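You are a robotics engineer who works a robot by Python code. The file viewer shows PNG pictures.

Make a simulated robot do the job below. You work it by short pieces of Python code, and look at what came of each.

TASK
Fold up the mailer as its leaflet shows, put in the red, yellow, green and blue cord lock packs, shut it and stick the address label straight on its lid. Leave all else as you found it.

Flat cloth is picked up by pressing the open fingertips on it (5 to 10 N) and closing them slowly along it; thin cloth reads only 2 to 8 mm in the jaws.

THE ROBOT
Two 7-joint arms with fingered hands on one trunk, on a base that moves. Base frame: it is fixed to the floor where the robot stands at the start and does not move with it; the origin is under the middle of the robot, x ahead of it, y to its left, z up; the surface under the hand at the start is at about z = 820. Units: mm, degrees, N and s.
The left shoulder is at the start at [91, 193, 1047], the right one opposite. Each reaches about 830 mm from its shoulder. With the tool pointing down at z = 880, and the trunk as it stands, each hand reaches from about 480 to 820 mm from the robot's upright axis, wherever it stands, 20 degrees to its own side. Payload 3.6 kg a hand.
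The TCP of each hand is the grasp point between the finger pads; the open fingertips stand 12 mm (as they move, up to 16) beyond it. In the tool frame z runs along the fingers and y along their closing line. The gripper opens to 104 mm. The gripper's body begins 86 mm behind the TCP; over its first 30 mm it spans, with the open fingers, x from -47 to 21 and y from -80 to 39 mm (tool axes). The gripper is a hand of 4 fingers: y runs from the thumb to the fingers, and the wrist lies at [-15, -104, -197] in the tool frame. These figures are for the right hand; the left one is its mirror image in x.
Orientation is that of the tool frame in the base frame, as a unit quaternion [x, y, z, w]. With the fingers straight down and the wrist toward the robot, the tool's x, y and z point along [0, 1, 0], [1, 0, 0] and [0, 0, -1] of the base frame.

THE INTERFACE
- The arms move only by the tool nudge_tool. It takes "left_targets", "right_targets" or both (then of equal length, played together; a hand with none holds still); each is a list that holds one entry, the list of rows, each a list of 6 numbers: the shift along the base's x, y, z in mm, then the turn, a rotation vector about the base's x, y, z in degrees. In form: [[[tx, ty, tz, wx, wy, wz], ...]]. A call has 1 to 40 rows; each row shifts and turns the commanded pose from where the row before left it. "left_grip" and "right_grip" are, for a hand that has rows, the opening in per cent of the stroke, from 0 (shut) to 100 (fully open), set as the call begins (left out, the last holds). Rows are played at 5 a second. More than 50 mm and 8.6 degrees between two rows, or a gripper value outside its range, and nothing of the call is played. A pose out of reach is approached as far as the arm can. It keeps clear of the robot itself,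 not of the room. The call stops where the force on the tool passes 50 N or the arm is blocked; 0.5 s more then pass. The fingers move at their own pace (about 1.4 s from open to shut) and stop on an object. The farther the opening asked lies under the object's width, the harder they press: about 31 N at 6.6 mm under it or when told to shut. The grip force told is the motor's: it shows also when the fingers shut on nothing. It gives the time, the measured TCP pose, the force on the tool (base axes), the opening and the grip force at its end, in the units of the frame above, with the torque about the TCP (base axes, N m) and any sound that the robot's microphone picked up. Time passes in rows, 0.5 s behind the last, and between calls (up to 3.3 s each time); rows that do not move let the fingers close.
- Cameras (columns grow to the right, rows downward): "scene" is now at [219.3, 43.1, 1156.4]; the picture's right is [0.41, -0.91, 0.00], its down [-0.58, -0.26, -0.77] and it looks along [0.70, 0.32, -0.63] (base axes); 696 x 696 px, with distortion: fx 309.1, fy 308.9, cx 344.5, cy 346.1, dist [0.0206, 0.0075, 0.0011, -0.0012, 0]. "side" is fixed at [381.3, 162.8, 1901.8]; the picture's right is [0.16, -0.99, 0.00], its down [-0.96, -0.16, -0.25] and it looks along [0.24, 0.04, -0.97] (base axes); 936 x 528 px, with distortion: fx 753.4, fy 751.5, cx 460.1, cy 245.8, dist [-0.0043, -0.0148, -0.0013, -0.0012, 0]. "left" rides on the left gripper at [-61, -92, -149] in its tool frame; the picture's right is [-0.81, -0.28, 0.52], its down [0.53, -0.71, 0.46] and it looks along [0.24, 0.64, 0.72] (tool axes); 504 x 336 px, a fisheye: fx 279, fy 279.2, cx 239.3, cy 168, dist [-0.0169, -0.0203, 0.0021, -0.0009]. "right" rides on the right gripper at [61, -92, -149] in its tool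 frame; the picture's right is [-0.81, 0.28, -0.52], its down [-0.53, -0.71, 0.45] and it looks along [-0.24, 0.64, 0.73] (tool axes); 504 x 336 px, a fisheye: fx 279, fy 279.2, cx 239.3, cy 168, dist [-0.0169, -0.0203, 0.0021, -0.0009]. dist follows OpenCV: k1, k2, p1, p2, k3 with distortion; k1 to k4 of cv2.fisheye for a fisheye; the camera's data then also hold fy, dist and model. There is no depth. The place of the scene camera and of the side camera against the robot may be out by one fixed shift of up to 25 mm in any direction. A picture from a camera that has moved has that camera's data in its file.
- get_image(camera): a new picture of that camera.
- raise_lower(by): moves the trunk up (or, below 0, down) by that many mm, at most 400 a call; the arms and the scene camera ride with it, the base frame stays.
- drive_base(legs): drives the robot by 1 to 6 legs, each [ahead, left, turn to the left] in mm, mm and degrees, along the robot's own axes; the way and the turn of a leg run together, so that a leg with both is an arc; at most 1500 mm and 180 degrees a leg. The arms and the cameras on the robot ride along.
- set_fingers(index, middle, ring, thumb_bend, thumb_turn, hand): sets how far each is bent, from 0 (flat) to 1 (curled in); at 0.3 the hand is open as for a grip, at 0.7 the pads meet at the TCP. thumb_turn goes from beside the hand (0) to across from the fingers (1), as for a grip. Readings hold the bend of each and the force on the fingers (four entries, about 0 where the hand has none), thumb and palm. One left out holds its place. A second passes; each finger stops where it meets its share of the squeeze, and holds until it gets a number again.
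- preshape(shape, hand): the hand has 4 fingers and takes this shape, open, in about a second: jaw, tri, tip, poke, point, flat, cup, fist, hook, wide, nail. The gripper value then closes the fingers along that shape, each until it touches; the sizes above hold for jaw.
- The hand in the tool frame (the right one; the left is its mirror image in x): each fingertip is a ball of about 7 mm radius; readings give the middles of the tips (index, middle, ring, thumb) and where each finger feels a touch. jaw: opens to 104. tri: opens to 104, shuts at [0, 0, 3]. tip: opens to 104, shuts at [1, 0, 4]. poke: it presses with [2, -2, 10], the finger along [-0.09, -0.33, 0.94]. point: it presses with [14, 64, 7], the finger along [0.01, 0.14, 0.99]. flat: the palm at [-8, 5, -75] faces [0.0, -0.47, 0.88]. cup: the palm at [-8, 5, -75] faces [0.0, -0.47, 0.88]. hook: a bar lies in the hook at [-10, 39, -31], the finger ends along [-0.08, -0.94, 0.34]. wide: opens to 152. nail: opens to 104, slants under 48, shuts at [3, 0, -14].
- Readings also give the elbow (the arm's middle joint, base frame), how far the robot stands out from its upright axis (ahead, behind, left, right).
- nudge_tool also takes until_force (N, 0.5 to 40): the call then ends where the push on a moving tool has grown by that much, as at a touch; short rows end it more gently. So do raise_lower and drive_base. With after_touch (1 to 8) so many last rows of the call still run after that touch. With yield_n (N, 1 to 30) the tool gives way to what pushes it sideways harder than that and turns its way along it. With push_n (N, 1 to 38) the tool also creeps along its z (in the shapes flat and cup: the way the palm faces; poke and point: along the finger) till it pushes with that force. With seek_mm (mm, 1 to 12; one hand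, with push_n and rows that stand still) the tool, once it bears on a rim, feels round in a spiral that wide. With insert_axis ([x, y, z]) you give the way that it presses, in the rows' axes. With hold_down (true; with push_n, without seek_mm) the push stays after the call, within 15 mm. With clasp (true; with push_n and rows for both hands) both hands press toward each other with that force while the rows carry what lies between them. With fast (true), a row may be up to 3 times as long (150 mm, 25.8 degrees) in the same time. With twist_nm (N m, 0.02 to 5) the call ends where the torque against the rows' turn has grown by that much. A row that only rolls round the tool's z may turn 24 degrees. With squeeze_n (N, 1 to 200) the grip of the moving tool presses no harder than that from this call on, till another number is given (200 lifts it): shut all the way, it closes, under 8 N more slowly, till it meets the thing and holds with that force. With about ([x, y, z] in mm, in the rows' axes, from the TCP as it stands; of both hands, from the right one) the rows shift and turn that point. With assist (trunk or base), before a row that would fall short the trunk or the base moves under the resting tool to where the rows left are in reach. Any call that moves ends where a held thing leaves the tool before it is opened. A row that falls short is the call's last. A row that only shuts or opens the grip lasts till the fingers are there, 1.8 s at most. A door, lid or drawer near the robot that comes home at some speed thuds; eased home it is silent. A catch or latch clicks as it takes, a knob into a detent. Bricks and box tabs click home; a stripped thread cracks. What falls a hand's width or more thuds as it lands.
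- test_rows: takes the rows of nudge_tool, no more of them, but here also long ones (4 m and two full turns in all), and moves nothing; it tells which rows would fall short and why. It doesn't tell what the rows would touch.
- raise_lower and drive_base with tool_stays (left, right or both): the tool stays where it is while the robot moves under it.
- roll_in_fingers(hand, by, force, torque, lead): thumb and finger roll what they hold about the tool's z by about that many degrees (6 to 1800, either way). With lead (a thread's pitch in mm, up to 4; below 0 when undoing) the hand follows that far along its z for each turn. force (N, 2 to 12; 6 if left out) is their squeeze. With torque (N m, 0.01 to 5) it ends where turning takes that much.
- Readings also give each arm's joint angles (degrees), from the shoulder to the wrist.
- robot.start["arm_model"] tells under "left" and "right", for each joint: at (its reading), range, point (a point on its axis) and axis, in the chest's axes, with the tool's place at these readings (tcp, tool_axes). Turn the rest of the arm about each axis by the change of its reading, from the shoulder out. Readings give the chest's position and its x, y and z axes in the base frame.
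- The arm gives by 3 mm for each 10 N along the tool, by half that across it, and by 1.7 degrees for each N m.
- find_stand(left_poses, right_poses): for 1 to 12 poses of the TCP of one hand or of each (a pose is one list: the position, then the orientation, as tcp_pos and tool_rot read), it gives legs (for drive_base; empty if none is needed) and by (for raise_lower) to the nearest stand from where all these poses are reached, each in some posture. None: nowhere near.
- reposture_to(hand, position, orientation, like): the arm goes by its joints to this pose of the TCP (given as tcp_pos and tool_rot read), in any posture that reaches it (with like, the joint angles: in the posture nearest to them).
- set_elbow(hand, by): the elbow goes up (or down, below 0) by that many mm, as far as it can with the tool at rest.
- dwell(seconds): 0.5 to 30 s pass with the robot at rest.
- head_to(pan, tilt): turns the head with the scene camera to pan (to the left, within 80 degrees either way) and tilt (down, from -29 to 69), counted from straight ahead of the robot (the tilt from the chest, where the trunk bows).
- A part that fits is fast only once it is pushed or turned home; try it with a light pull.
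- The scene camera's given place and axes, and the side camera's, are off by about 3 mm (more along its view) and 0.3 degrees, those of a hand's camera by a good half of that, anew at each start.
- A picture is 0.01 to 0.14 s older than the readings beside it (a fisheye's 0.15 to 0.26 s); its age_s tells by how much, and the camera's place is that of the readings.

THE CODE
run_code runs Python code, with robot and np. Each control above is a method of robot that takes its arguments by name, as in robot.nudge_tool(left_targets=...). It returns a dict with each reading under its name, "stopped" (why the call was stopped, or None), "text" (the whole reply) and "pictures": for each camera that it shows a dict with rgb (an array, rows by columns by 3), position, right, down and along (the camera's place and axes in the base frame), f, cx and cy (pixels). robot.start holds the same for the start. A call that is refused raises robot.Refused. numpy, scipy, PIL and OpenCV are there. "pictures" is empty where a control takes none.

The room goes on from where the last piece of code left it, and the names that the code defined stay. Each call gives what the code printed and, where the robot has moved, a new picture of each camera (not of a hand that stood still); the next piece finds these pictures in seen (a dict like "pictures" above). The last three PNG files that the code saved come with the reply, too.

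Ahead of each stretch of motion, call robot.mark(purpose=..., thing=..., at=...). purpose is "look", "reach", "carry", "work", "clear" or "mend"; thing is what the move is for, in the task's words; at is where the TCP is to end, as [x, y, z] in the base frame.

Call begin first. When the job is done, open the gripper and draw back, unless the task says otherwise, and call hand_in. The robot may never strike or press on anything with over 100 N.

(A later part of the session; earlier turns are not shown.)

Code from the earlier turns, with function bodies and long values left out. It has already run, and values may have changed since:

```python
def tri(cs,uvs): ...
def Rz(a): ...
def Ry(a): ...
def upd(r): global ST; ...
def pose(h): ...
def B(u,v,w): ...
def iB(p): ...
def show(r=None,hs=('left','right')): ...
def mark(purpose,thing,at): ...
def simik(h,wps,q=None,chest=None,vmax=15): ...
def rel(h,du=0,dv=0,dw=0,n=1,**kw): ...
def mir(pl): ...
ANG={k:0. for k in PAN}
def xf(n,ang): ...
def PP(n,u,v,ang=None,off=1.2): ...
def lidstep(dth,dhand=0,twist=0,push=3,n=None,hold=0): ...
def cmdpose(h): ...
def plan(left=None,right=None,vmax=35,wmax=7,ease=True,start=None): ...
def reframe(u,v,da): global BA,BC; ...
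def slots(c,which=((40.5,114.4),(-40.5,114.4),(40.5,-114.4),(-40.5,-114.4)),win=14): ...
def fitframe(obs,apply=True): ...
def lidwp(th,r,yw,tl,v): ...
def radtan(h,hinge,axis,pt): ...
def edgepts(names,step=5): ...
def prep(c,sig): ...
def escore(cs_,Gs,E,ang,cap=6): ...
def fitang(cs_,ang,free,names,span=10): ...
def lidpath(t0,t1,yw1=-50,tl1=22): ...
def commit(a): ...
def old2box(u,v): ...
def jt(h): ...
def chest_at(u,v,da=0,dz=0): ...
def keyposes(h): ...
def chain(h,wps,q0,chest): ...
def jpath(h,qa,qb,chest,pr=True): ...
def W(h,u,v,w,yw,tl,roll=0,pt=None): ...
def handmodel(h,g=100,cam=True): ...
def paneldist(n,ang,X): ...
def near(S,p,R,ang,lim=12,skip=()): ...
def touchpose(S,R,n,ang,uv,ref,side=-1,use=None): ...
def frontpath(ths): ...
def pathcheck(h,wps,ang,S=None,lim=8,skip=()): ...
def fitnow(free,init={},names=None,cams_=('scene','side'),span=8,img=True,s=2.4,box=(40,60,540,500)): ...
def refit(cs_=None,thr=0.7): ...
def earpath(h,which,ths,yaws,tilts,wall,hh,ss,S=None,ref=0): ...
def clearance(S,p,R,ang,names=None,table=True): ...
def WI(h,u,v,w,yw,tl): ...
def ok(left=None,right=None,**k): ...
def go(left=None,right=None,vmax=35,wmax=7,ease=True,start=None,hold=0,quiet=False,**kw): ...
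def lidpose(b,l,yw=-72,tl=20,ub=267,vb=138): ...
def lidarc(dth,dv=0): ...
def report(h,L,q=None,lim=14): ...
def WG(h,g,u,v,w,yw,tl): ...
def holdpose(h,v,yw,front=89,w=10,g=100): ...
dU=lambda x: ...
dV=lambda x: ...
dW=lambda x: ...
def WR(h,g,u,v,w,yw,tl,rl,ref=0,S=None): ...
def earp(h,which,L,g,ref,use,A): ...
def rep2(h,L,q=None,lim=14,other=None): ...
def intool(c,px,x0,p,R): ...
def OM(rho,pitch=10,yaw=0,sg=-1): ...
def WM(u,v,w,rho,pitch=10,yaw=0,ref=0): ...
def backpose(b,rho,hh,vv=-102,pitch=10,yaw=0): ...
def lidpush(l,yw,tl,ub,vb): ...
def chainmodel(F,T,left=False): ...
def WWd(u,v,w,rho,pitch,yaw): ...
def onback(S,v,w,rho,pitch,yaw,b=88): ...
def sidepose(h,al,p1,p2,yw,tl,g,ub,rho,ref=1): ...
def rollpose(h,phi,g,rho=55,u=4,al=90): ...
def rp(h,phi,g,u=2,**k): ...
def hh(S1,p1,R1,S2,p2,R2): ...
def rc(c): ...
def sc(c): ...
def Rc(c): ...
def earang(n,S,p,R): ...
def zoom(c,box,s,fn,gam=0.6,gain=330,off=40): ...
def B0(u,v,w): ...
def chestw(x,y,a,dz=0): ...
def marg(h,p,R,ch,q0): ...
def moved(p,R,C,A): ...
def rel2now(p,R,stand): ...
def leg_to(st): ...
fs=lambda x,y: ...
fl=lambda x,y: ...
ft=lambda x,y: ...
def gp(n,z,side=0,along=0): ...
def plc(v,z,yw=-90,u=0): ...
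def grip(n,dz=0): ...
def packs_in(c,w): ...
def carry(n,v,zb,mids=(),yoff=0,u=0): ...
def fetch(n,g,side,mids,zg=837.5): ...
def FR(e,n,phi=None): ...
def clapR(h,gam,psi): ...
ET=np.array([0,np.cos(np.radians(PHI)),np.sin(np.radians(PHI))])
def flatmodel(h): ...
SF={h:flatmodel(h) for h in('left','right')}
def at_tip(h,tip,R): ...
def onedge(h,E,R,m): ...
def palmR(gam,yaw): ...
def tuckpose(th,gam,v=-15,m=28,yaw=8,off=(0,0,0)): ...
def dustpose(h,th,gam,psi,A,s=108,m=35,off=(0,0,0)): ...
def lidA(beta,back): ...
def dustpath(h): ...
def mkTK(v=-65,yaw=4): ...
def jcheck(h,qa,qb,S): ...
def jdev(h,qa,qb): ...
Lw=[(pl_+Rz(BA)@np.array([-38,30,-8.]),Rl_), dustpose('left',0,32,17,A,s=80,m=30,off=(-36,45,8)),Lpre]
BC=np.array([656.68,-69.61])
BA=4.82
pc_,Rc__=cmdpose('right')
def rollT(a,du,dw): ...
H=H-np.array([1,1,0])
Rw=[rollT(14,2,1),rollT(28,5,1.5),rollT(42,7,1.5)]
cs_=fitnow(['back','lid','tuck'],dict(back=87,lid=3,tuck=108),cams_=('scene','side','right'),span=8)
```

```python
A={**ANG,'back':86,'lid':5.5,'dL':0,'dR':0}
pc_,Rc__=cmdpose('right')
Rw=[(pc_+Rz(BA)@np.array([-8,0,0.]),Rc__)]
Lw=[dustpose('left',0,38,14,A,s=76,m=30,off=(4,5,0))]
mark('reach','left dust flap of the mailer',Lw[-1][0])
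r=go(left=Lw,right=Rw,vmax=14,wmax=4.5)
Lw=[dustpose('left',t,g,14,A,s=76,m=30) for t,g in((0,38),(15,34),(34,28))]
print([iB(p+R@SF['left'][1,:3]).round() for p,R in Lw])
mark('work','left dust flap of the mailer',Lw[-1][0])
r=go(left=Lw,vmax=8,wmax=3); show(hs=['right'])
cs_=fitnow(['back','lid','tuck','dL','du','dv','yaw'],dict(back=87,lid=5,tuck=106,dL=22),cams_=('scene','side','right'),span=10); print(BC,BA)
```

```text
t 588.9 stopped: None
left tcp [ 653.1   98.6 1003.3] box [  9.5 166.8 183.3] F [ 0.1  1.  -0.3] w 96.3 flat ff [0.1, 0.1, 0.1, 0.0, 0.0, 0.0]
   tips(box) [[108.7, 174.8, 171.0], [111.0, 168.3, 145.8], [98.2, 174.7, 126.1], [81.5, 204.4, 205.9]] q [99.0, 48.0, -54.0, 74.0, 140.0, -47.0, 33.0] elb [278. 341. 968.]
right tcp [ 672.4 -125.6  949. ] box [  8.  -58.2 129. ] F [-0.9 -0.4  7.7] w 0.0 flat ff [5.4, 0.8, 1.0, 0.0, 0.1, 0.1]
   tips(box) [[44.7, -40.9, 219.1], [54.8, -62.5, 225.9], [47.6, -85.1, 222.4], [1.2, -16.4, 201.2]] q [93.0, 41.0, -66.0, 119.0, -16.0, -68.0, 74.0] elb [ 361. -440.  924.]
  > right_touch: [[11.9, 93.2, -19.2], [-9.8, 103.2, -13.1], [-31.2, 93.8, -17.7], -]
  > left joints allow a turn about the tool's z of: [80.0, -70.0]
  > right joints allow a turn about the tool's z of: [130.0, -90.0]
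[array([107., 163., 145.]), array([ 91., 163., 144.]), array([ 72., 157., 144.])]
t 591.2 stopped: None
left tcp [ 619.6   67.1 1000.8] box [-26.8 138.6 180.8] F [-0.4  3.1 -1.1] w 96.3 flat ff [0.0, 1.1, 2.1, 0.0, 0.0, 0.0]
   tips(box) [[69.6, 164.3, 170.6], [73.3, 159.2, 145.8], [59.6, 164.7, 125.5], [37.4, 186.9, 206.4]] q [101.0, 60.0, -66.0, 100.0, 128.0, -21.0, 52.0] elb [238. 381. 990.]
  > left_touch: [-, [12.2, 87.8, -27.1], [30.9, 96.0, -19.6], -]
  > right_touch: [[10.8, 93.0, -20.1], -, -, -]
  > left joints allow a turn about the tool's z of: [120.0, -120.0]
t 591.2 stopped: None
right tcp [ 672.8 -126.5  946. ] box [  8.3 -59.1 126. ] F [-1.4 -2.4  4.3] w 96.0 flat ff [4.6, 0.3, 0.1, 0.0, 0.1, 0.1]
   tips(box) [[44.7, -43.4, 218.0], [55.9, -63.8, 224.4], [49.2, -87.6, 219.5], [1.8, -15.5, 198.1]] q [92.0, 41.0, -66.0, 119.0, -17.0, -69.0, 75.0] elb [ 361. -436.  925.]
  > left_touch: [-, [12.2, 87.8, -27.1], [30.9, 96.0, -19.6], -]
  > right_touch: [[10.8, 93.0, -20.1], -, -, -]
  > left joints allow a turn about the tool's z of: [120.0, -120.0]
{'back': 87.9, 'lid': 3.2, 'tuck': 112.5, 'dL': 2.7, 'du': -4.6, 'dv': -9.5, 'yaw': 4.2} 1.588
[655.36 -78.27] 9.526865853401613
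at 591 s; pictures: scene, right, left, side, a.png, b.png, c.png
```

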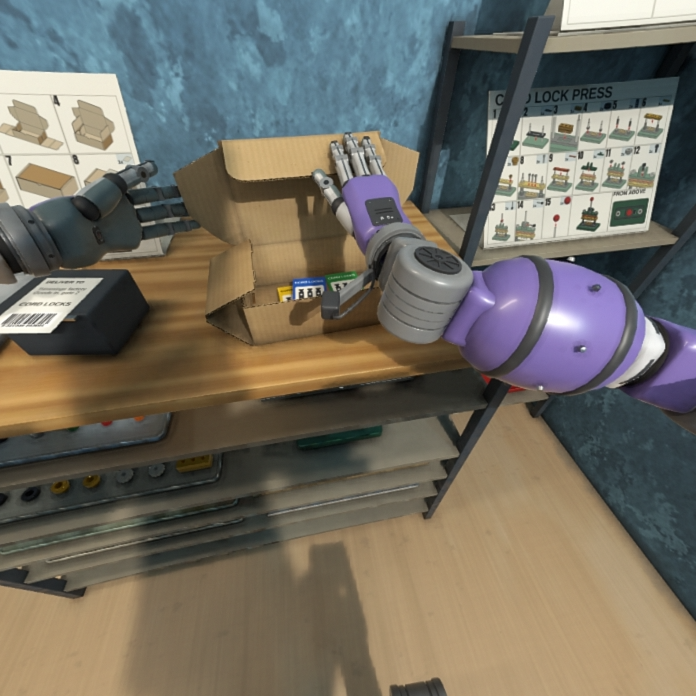

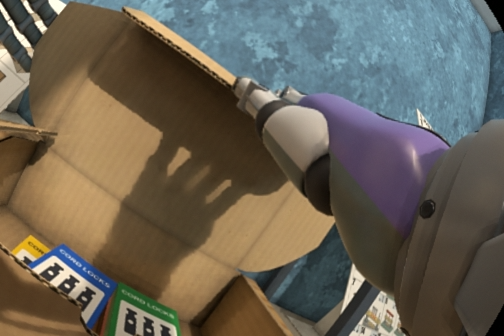

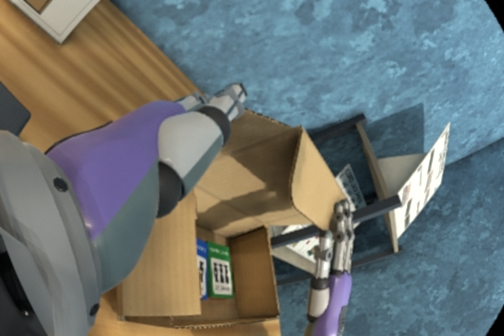

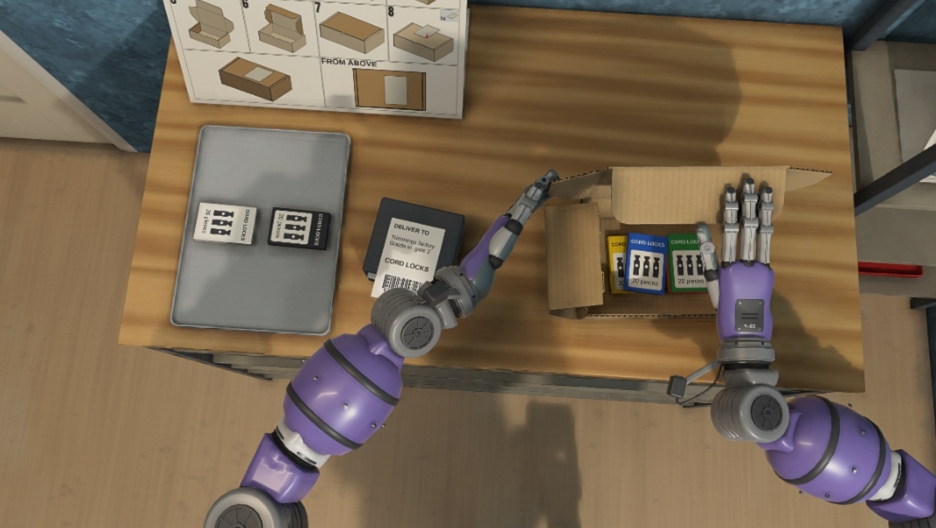

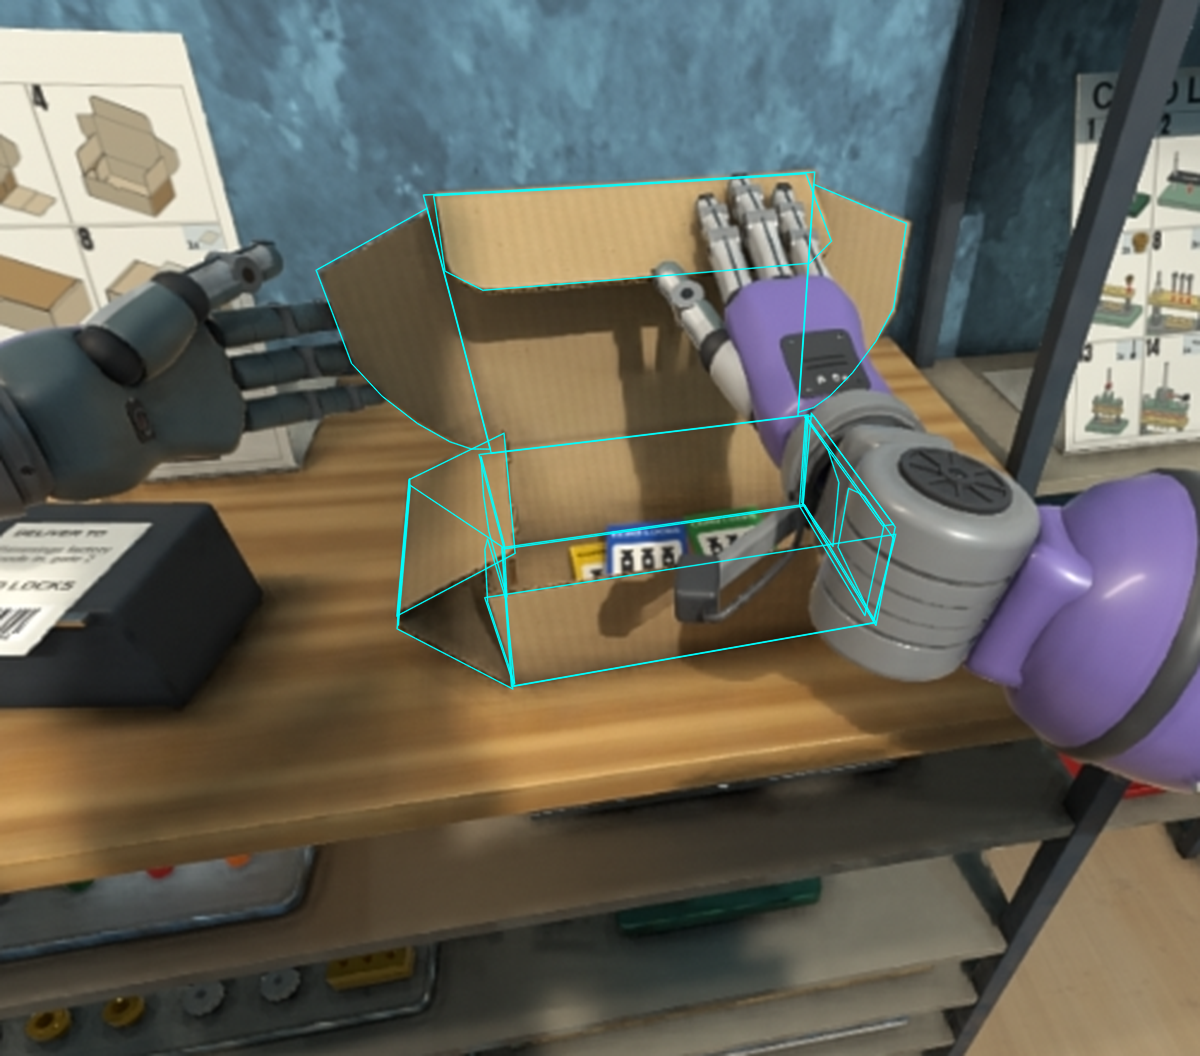

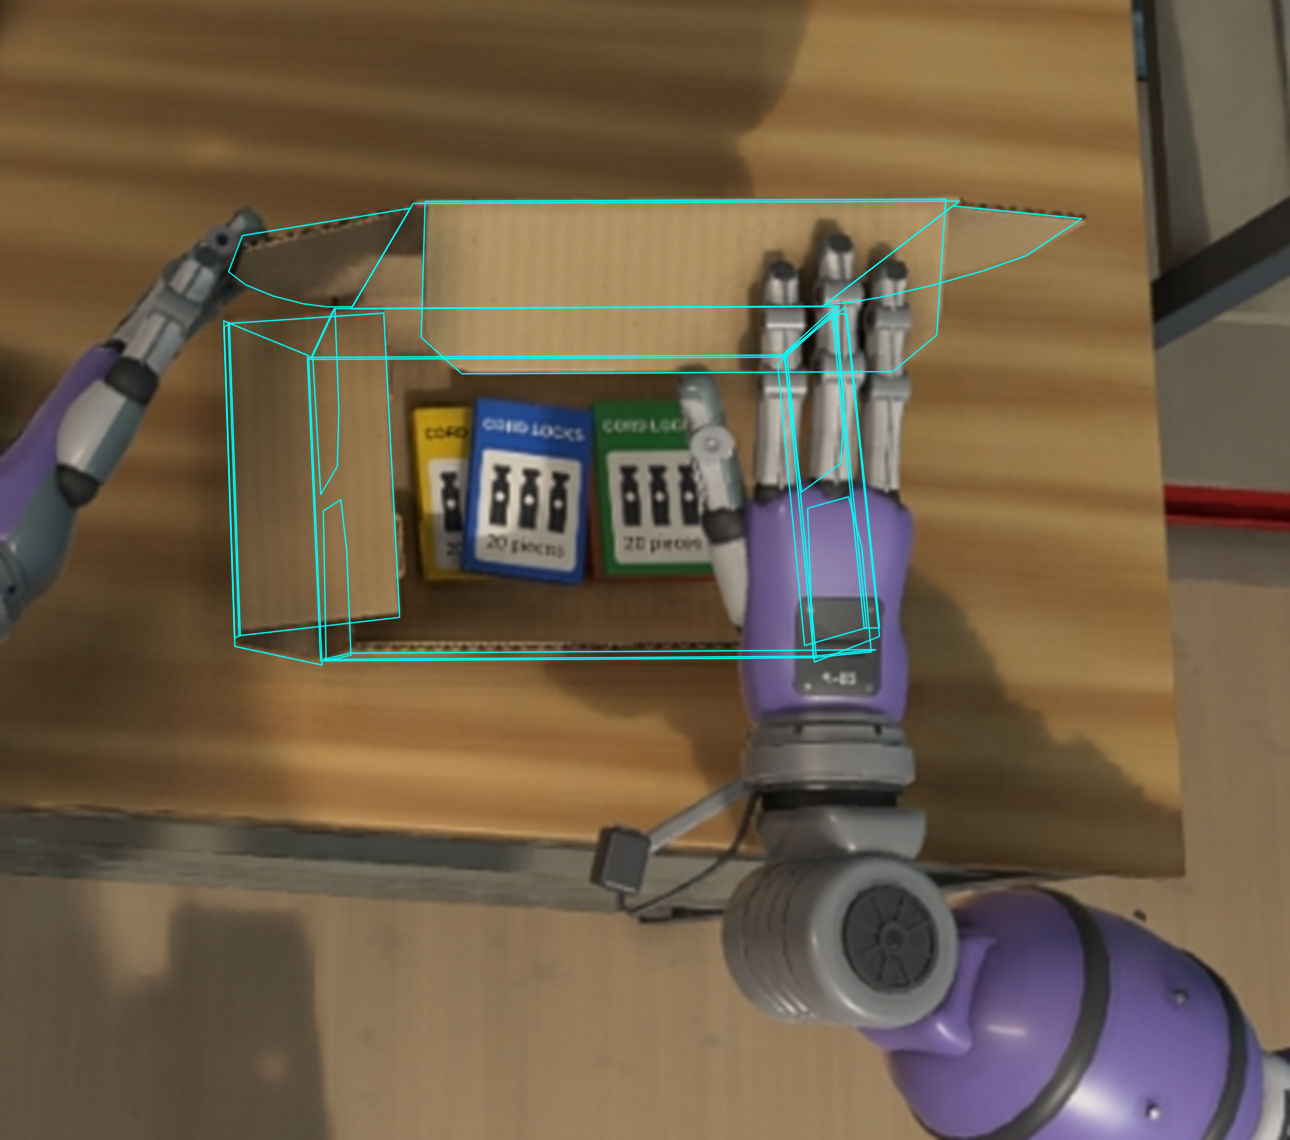

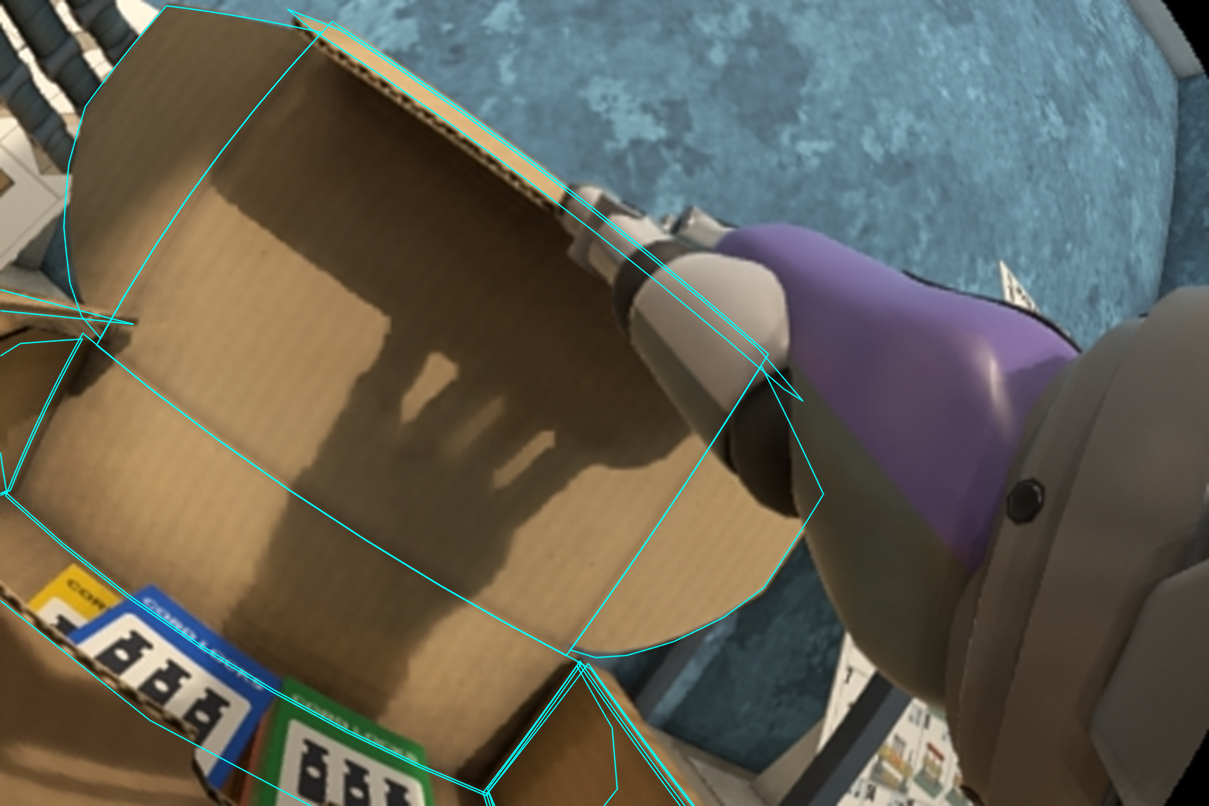

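```python
def spinepose(h,u=8,yw=55,a=15,m=50,dw=0):
    sg=-1 if h=='right' else 1; y=np.radians(yw); a=np.radians(a)
    R=FR([np.cos(y),-sg*np.sin(y)*np.cos(a),-np.sin(y)*np.sin(a)],[0,sg*np.sin(a),-np.cos(a)])
    return onedge(h,B(u,sg*119,79.5+dw),R,m)
Arest={**ANG,'back':83,'lid':2,'tuck':62,'dL':0,'dR':0}
pc_,Rc__=pose('right')
Rw=[at_tip('right',B(48,-62,246),palmR(-18,2)),at_tip('right',B(22,-64,272),palmR(-6,8)),at_tip('right',B(-2,-70,250),palmR(2,18)),spinepose('right',u=0,dw=70,yw=46),spinepose('right',dw=10)]
print([iB(p+R@SF['right'][1,:3]).round() for p,R in Rw]); 
for i in range(len(Rw)): print(simik('right',Rw[:i+1]),near(SF['right'],*Rw[i],Arest,20))
p,R=spinepose('right'); print(near(SF['right'],p,R,Arest,14)); print(iB(p+SF['right'][[0,1,2,3,23,24,25,26],:3]@R.T).round())
Lw=[dustpose('left',0,34,14,Arest,s=76,m=26,off=(-6,12,0)),dustpose('left',0,41,14,Arest,s=76,m=30,off=(3,5,0))]
print([iB(p+R@SF['left'][1,:3]).round() for p,R in [pose('left')]+Lw],simik('left',Lw),near(SF['left'],*Lw[-1],Arest,30))
```

```text
[array([ 48., -62., 246.]), array([ 22., -64., 272.]), array([ -2., -70., 250.]), array([ 35., -82., 148.]), array([ 37., -77.,  87.])]
(array([ 96.,  44., -59., 125.,   2., -70.,  67.]), np.float64(0.0), array([ 361., -453.,  948.])) {'tuck': (1, 1)}
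(array([107.,  50., -54., 129.,  33., -75.,  58.]), np.float64(0.0), array([ 358., -478., 1000.])) {'tuck': (13, 1)}
(array([108.,  60., -52., 128.,  54., -66.,  45.]), np.float64(0.0), array([ 321., -517., 1018.])) {}
(array([101.,  59., -53.,  99.,  89., -53., -24.]), np.float64(0.0), array([ 320., -513.,  993.])) {}
(array([ 93.,  53., -49.,  88.,  98., -57., -44.]), np.float64(0.0), array([ 331., -492.,  961.])) {'eFR': (14, 23), 'eBR': (15, 17), 'oR': (11, 13), 'sR': (8, 7), 'iR': (9, 7)}
{'eFR': (4, 23), 'eBR': (5, 17), 'oR': (2, 13), 'sR': (-1, 7), 'iR': (-1, 7)}
[[  11.  -73.   76.]
 [  37.  -77.   77.]
 [  49.  -98.   82.]
 [ -38.  -93.   82.]
 [ -53. -116.   88.]
 [ -61. -131.   92.]
 [ -69. -149.   97.]
 [ -77. -167.  102.]]
[array([ 90., 163., 145.]), array([111., 179., 145.]), array([122., 166., 145.])] (array([ 86.,  41., -31.,  79., 119., -52.,  44.]), np.float64(0.0), array([275., 323., 917.])) {'dL': (6, 11)}
at 591 s; pictures: none, as the robot has not moved
```

```python
Rw[-1]=spinepose('right',dw=8,a=13)
mark('reach','right wall of the mailer',spinepose('right')[0])
r=go(left=Lw,right=[(*w_,v_) for w_,v_ in zip(Rw,(14,16,30,35,25))],vmax=30,wmax=7)
cs_=fitnow(['back','lid','tuck','dL','du','dv','yaw','front'],dict(back=83,lid=2,tuck=62,dL=0),cams_=('scene','side','right'),span=8); print(BC,BA)
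```

```text
t 595.5 stopped: None
left tcp [ 647.3   92.5 1000.2] box [ 20.3 169.7 180.2] F [ 0.3 -0.1  0.7] w 96.3 flat ff [0.0, 0.0, 0.2, 0.0, 0.1, 0.0]
   tips(box) [[119.9, 172.4, 168.7], [122.1, 165.1, 144.4], [109.8, 172.5, 123.8], [94.0, 203.6, 203.1]] q [97.0, 50.0, -54.0, 79.0, 141.0, -43.0, 33.0] elb [267. 349. 967.]
right tcp [ 660.3 -232.1  853.4] box [ -20.6 -152.5   33.4] F [ 0.4 -0.7 -0.3] w 96.0 flat ff [0.0, 0.1, 0.0, 0.0, 0.0, 0.0]
   tips(box) [[11.0, -72.9, 84.3], [37.5, -75.8, 85.9], [49.1, -97.5, 89.7], [-38.7, -92.6, 90.3]] q [98.0, 55.0, -57.0, 87.0, 105.0, -51.0, -47.0] elb [ 333. -500.  975.]
  > left joints allow a turn about the tool's z of: [80.0, -80.0]
  > right joints allow a turn about the tool's z of: [200.0, -130.0]
{'back': 82.6, 'lid': 2.1, 'tuck': 64.9, 'dL': 5.6, 'du': -0.0, 'dv': -1.7, 'yaw': -0.7, 'front': 86.0} 1.806
[655.6 -80. ] 8.811124833042696
at 595 s; pictures: scene, right, left, side, a.png, b.png, c.png
```

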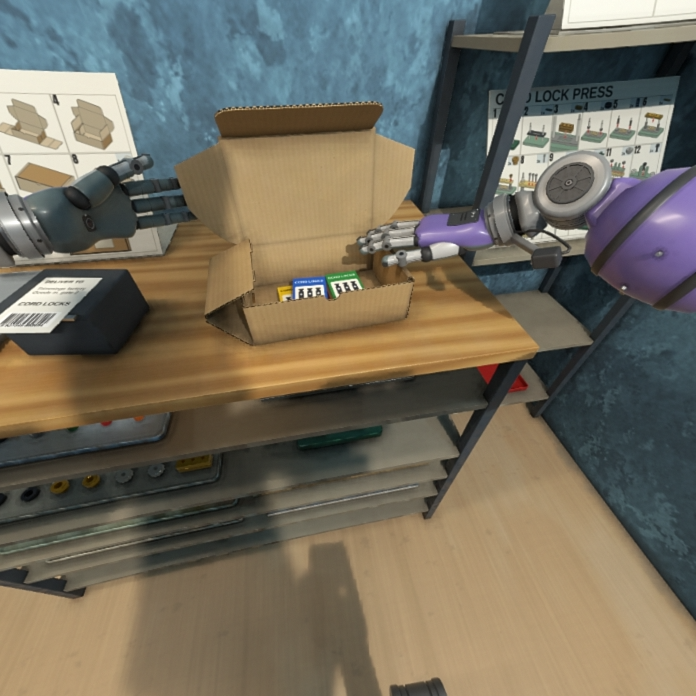

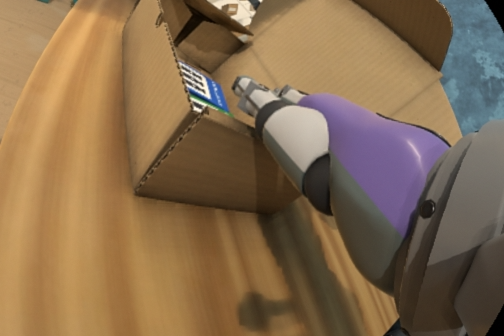

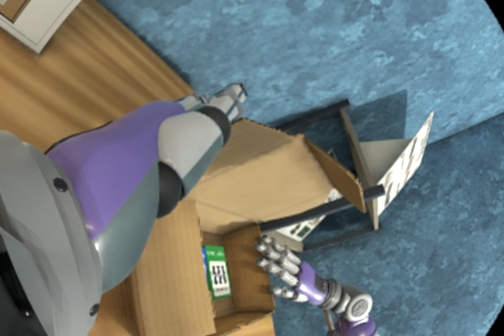

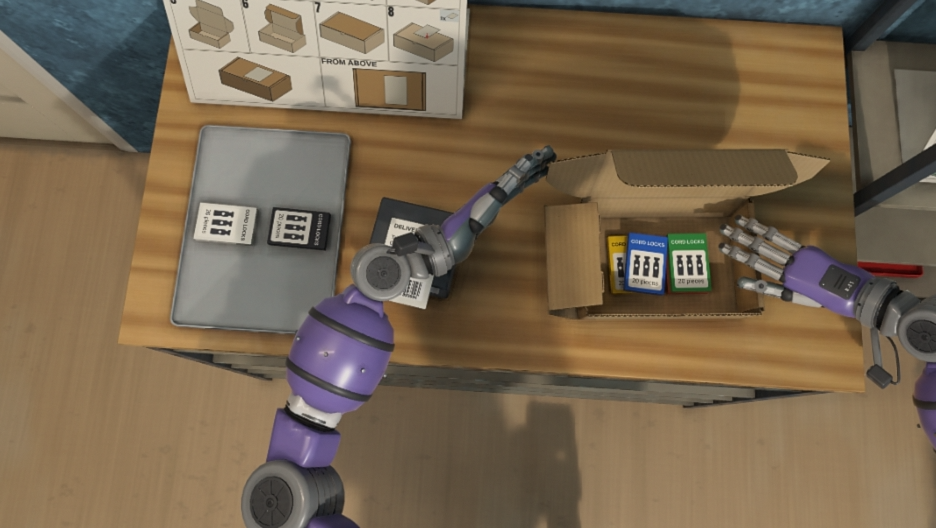

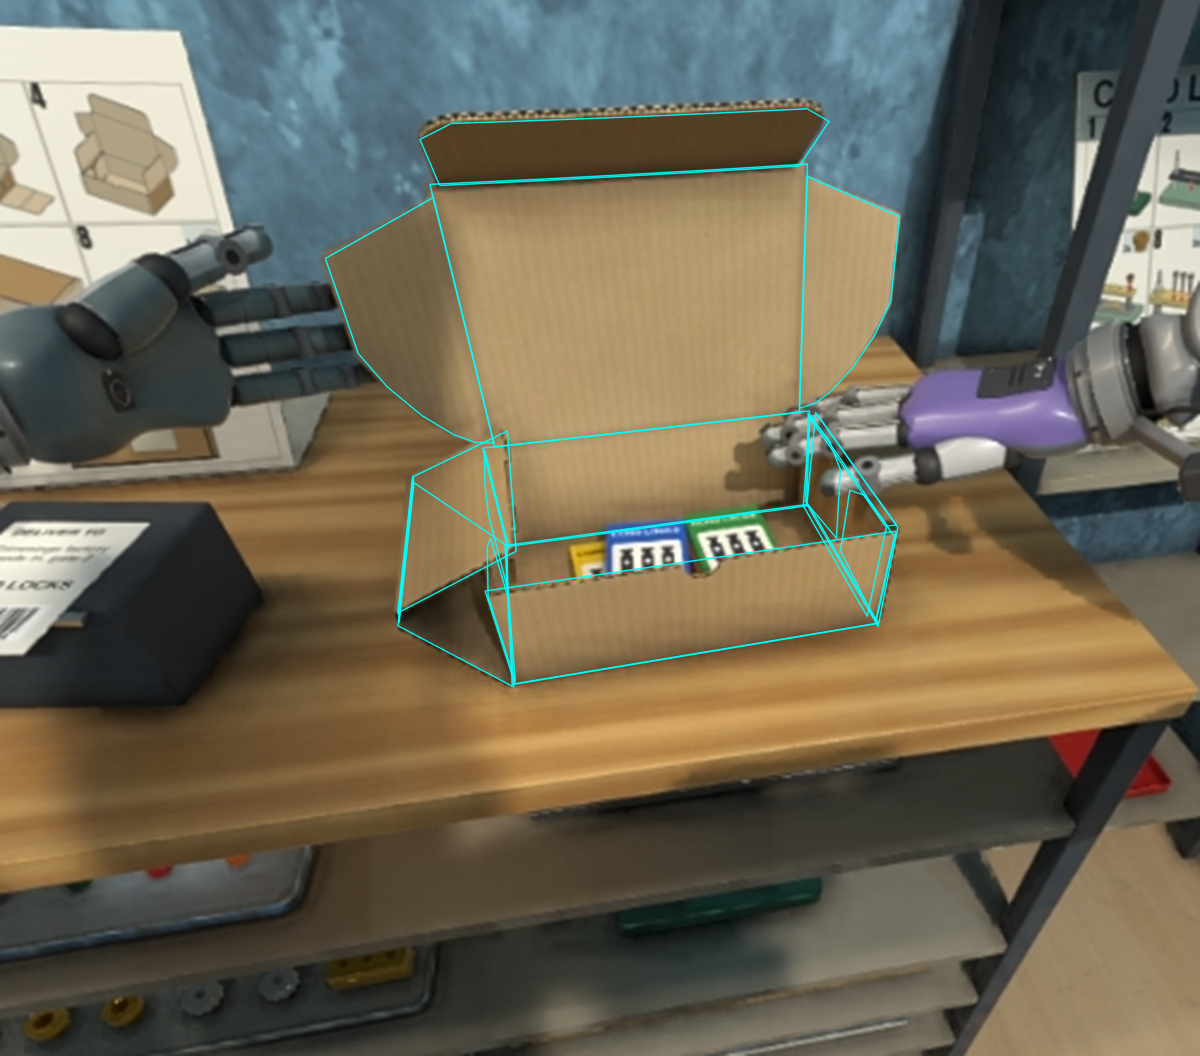

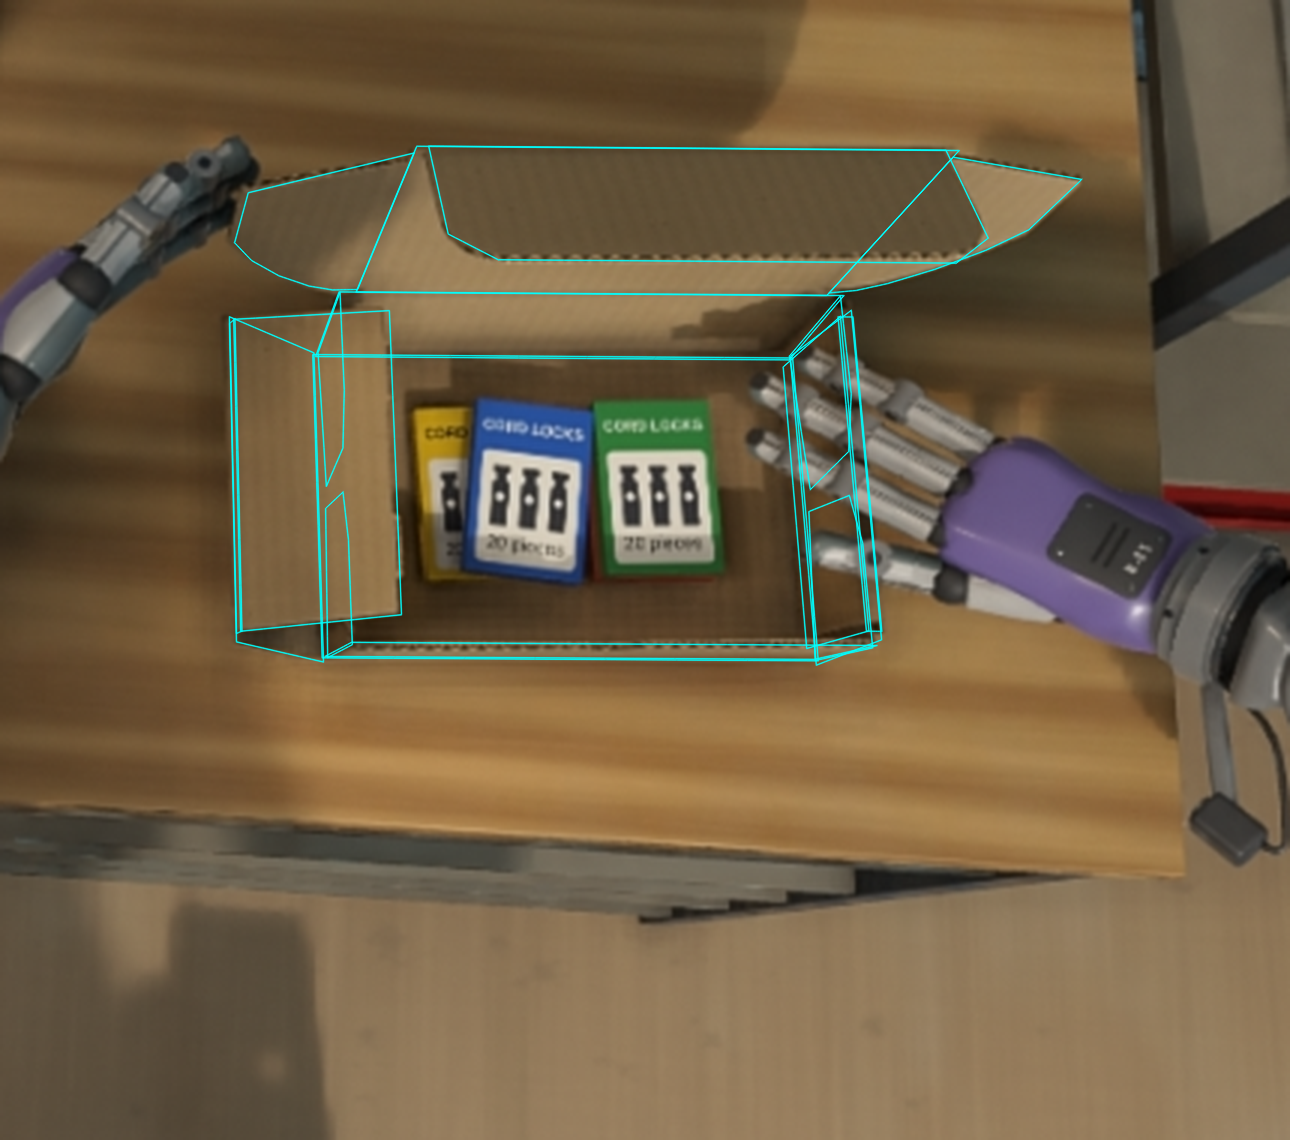

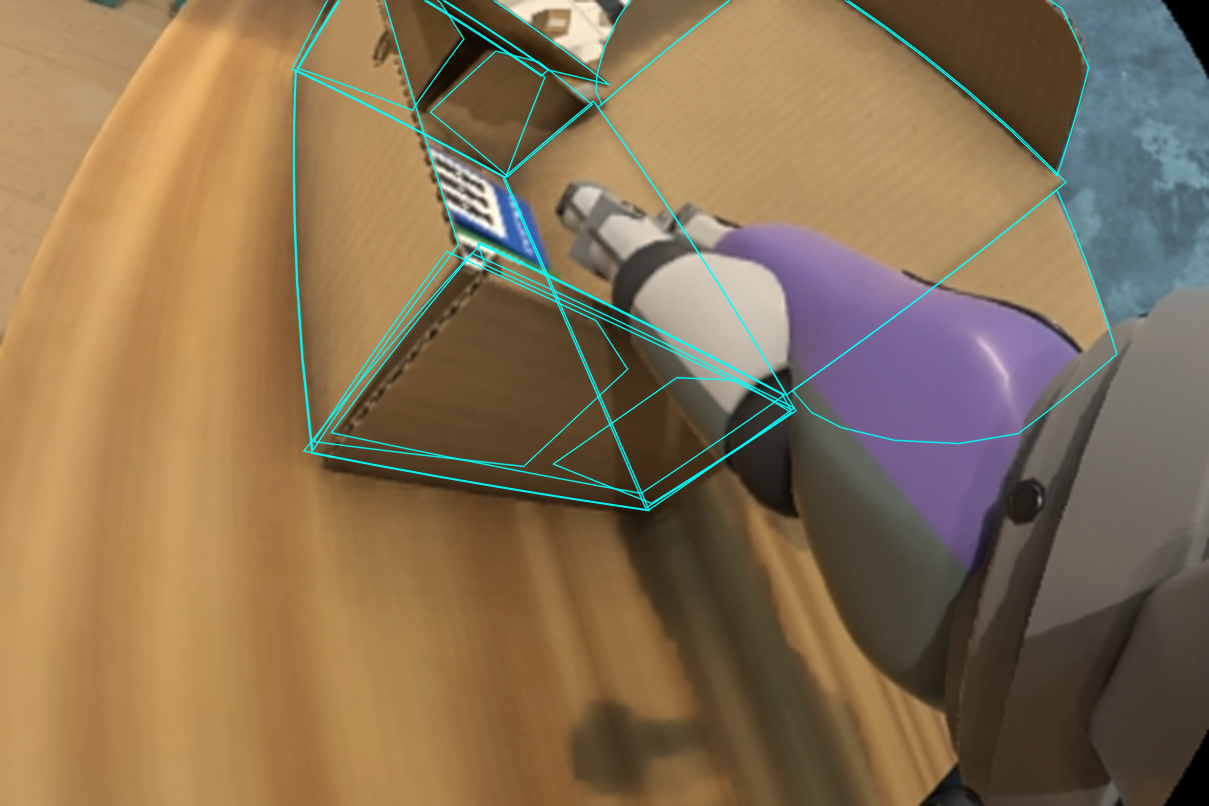

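```python
mark('work','right wall of the mailer',spinepose('right',dw=-8)[0])
r=rel('right',dw=-22,n=6,until_force=19)
r=upd(robot.dwell(0.5)); show(r,['right'])
```

```text
t 597.2 stopped: None
right tcp [ 660.1 -231.6  841.7] box [ -18.8 -150.5   21.7] F [-0.4 -0.2 16.4] w 96.0 flat ff [0.1, 0.0, 0.1, 0.1, 15.0, 0.0]
   tips(box) [[11.7, -71.6, 74.4], [38.3, -74.3, 76.1], [50.1, -96.0, 79.4], [-37.0, -92.1, 83.3]] q [95.0, 55.0, -56.0, 86.0, 106.0, -50.0, -49.0] elb [ 328. -499.  967.]
  > right_touch: [-, -, -, [33.0, 35.5, -53.3]]
  > right joints allow a turn about the tool's z of: [200.0, -130.0]
  > heard: click, click
Traceback (most recent call last):
  File "code194", line 3, in <module>
    r=upd(robot.dwell(0.5)); show(r,['right'])
          ~~~~~~~~~~~^^^^^
TypeError: Robot.__getattr__.<locals>.call() takes 0 positional arguments but 1 was given
at 597 s; pictures: scene, right, side
```

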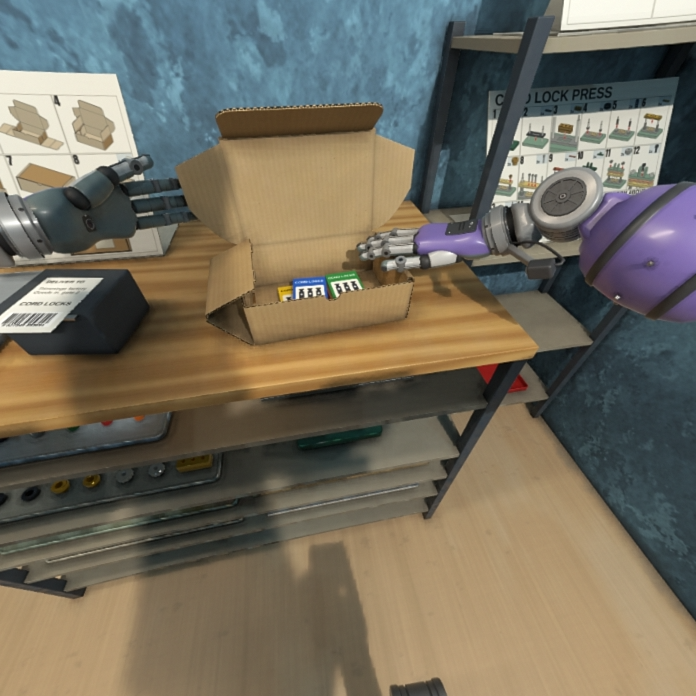

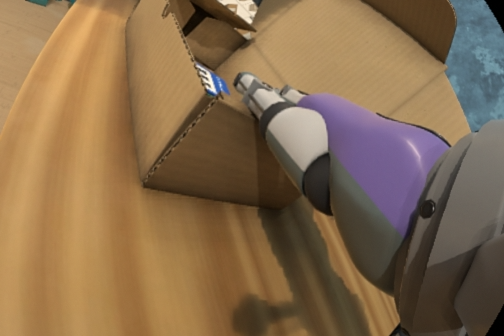

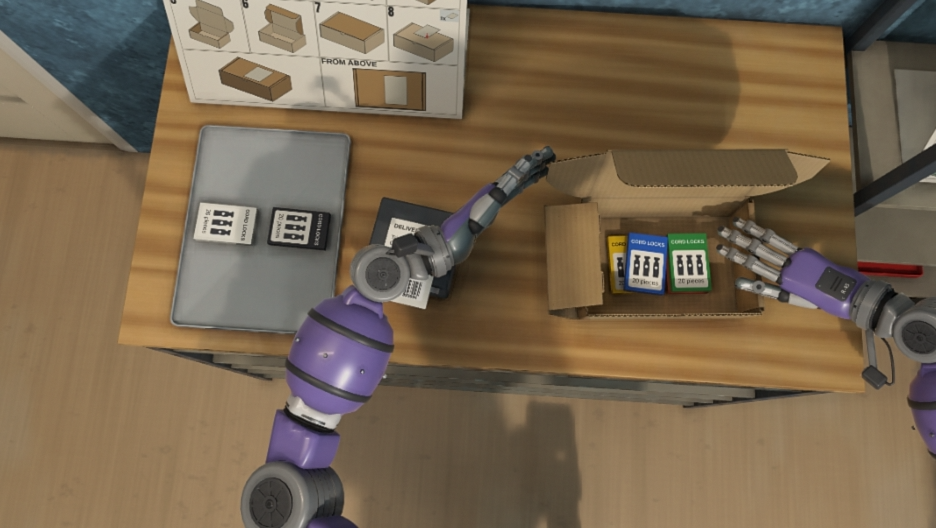

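```python
pc_,Rc__=cmdpose('right')
piv=B(-48,-116,80); Q=Rz(BA)@Ry(4.5)@Rz(BA).T
Rw=[(piv+Q@(pc_-piv)+np.array([0,0,-1.]),Q@Rc__)]
A0_={**ANG,'dL':0}; A={**ANG,'back':88,'lid':3,'dL':0}
Lw=[dustpose('left',3,41,14,A0_,s=76,m=32,off=(1,1,0))]
mark('work','left dust flap of the mailer',dustpose('left',36,36,14,A,s=76,m=38)[0])
r=go(left=Lw,right=Rw,vmax=6,wmax=2)
Lw=[dustpose('left',5,41,14,A,s=76,m=34,off=(0,-3,0)),dustpose('left',20,40,14,A,s=76,m=38,off=(0,-3,0)),dustpose('left',36,36,14,A,s=76,m=38,off=(0,-3,0))]
print([iB(p+R@SF['left'][1,:3]).round() for p,R in Lw])
r=go(left=Lw,vmax=8,wmax=3); show(hs=['right'])
cs_=fitnow(['back','lid','tuck','dL','du','dv','yaw'],dict(back=88,lid=4,dL=28),cams_=('scene','side','left'),span=12); print(BC,BA)
```

```text
t 599.3 stopped: None
left tcp [ 648.4   87.9 1000.9] box [ 18.6 167.  180.9] F [-0.7  0.2 -0.2] w 96.3 flat ff [0.0, 0.0, 0.1, 0.1, 0.0, 0.0]
   tips(box) [[118.1, 170.1, 169.1], [120.3, 162.7, 144.8], [107.9, 169.8, 124.2], [92.2, 201.4, 203.4]] q [98.0, 49.0, -54.0, 78.0, 140.0, -43.0, 33.0] elb [274. 347. 964.]
right tcp [ 654.6 -233.9  839.7] box [ -24.6 -151.9   19.7] F [ 1.8  2.3 17.7] w 96.0 flat ff [0.0, 0.0, 0.6, 0.0, 16.4, 0.1]
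   tips(box) [[10.2, -72.9, 69.4], [36.8, -75.5, 68.9], [48.8, -96.6, 71.9], [-38.3, -93.9, 78.8]] q [97.0, 54.0, -57.0, 84.0, 106.0, -55.0, -46.0] elb [ 332. -491.  971.]
  > right_touch: [-, -, [-33.9, 77.1, -37.4], [32.5, 33.9, -52.9]]
  > left joints allow a turn about the tool's z of: [80.0, -80.0]
  > right joints allow a turn about the tool's z of: [200.0, -120.0]
[array([102., 155., 145.]), array([ 88., 150., 143.]), array([ 73., 144., 143.])]
t 601.5 stopped: None
left tcp [608.3  53.8 999.1] box [-26.2 139.5 179.1] F [2.6 4.6 0.6] w 96.3 flat ff [0.0, 1.1, 3.6, 0.1, 0.1, 0.1]
   tips(box) [[72.5, 152.6, 167.7], [76.3, 147.4, 143.0], [64.7, 155.6, 124.3], [43.7, 180.1, 203.0]] q [99.0, 58.0, -63.0, 100.0, 132.0, -24.0, 47.0] elb [237. 376. 979.]
  > left_touch: [-, [11.3, 75.0, -40.5], [32.4, 88.0, -32.3], -]
  > right_touch: [-, -, [-33.7, 77.4, -37.1], [33.4, 32.1, -53.9]]
  > left joints allow a turn about the tool's z of: [120.0, -120.0]
t 601.5 stopped: None
right tcp [ 655.2 -232.8  839.8] box [ -23.8 -150.9   19.8] F [-1.  -1.4 17.1] w 96.0 flat ff [0.0, 0.0, 1.6, 0.0, 14.2, 0.0]
   tips(box) [[10.3, -71.8, 69.8], [37.0, -74.4, 69.5], [48.6, -94.6, 72.6], [-38.0, -91.5, 78.4]] q [97.0, 54.0, -57.0, 83.0, 106.0, -54.0, -47.0] elb [ 332. -496.  971.]
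  > left_touch: [-, [11.3, 75.0, -40.5], [32.4, 88.0, -32.3], -]
  > right_touch: [-, -, [-33.7, 77.4, -37.1], [33.4, 32.1, -53.9]]
  > left joints allow a turn about the tool's z of: [120.0, -120.0]
{'back': 90.0, 'lid': 8.5, 'tuck': 59.5, 'dL': 8.3, 'du': -0.5, 'dv': -0.7, 'yaw': 1.7} 1.826
[655.21 -80.79] 10.534263768144442
at 601 s; pictures: scene, right, left, side, a.png, b.png, c.png
```

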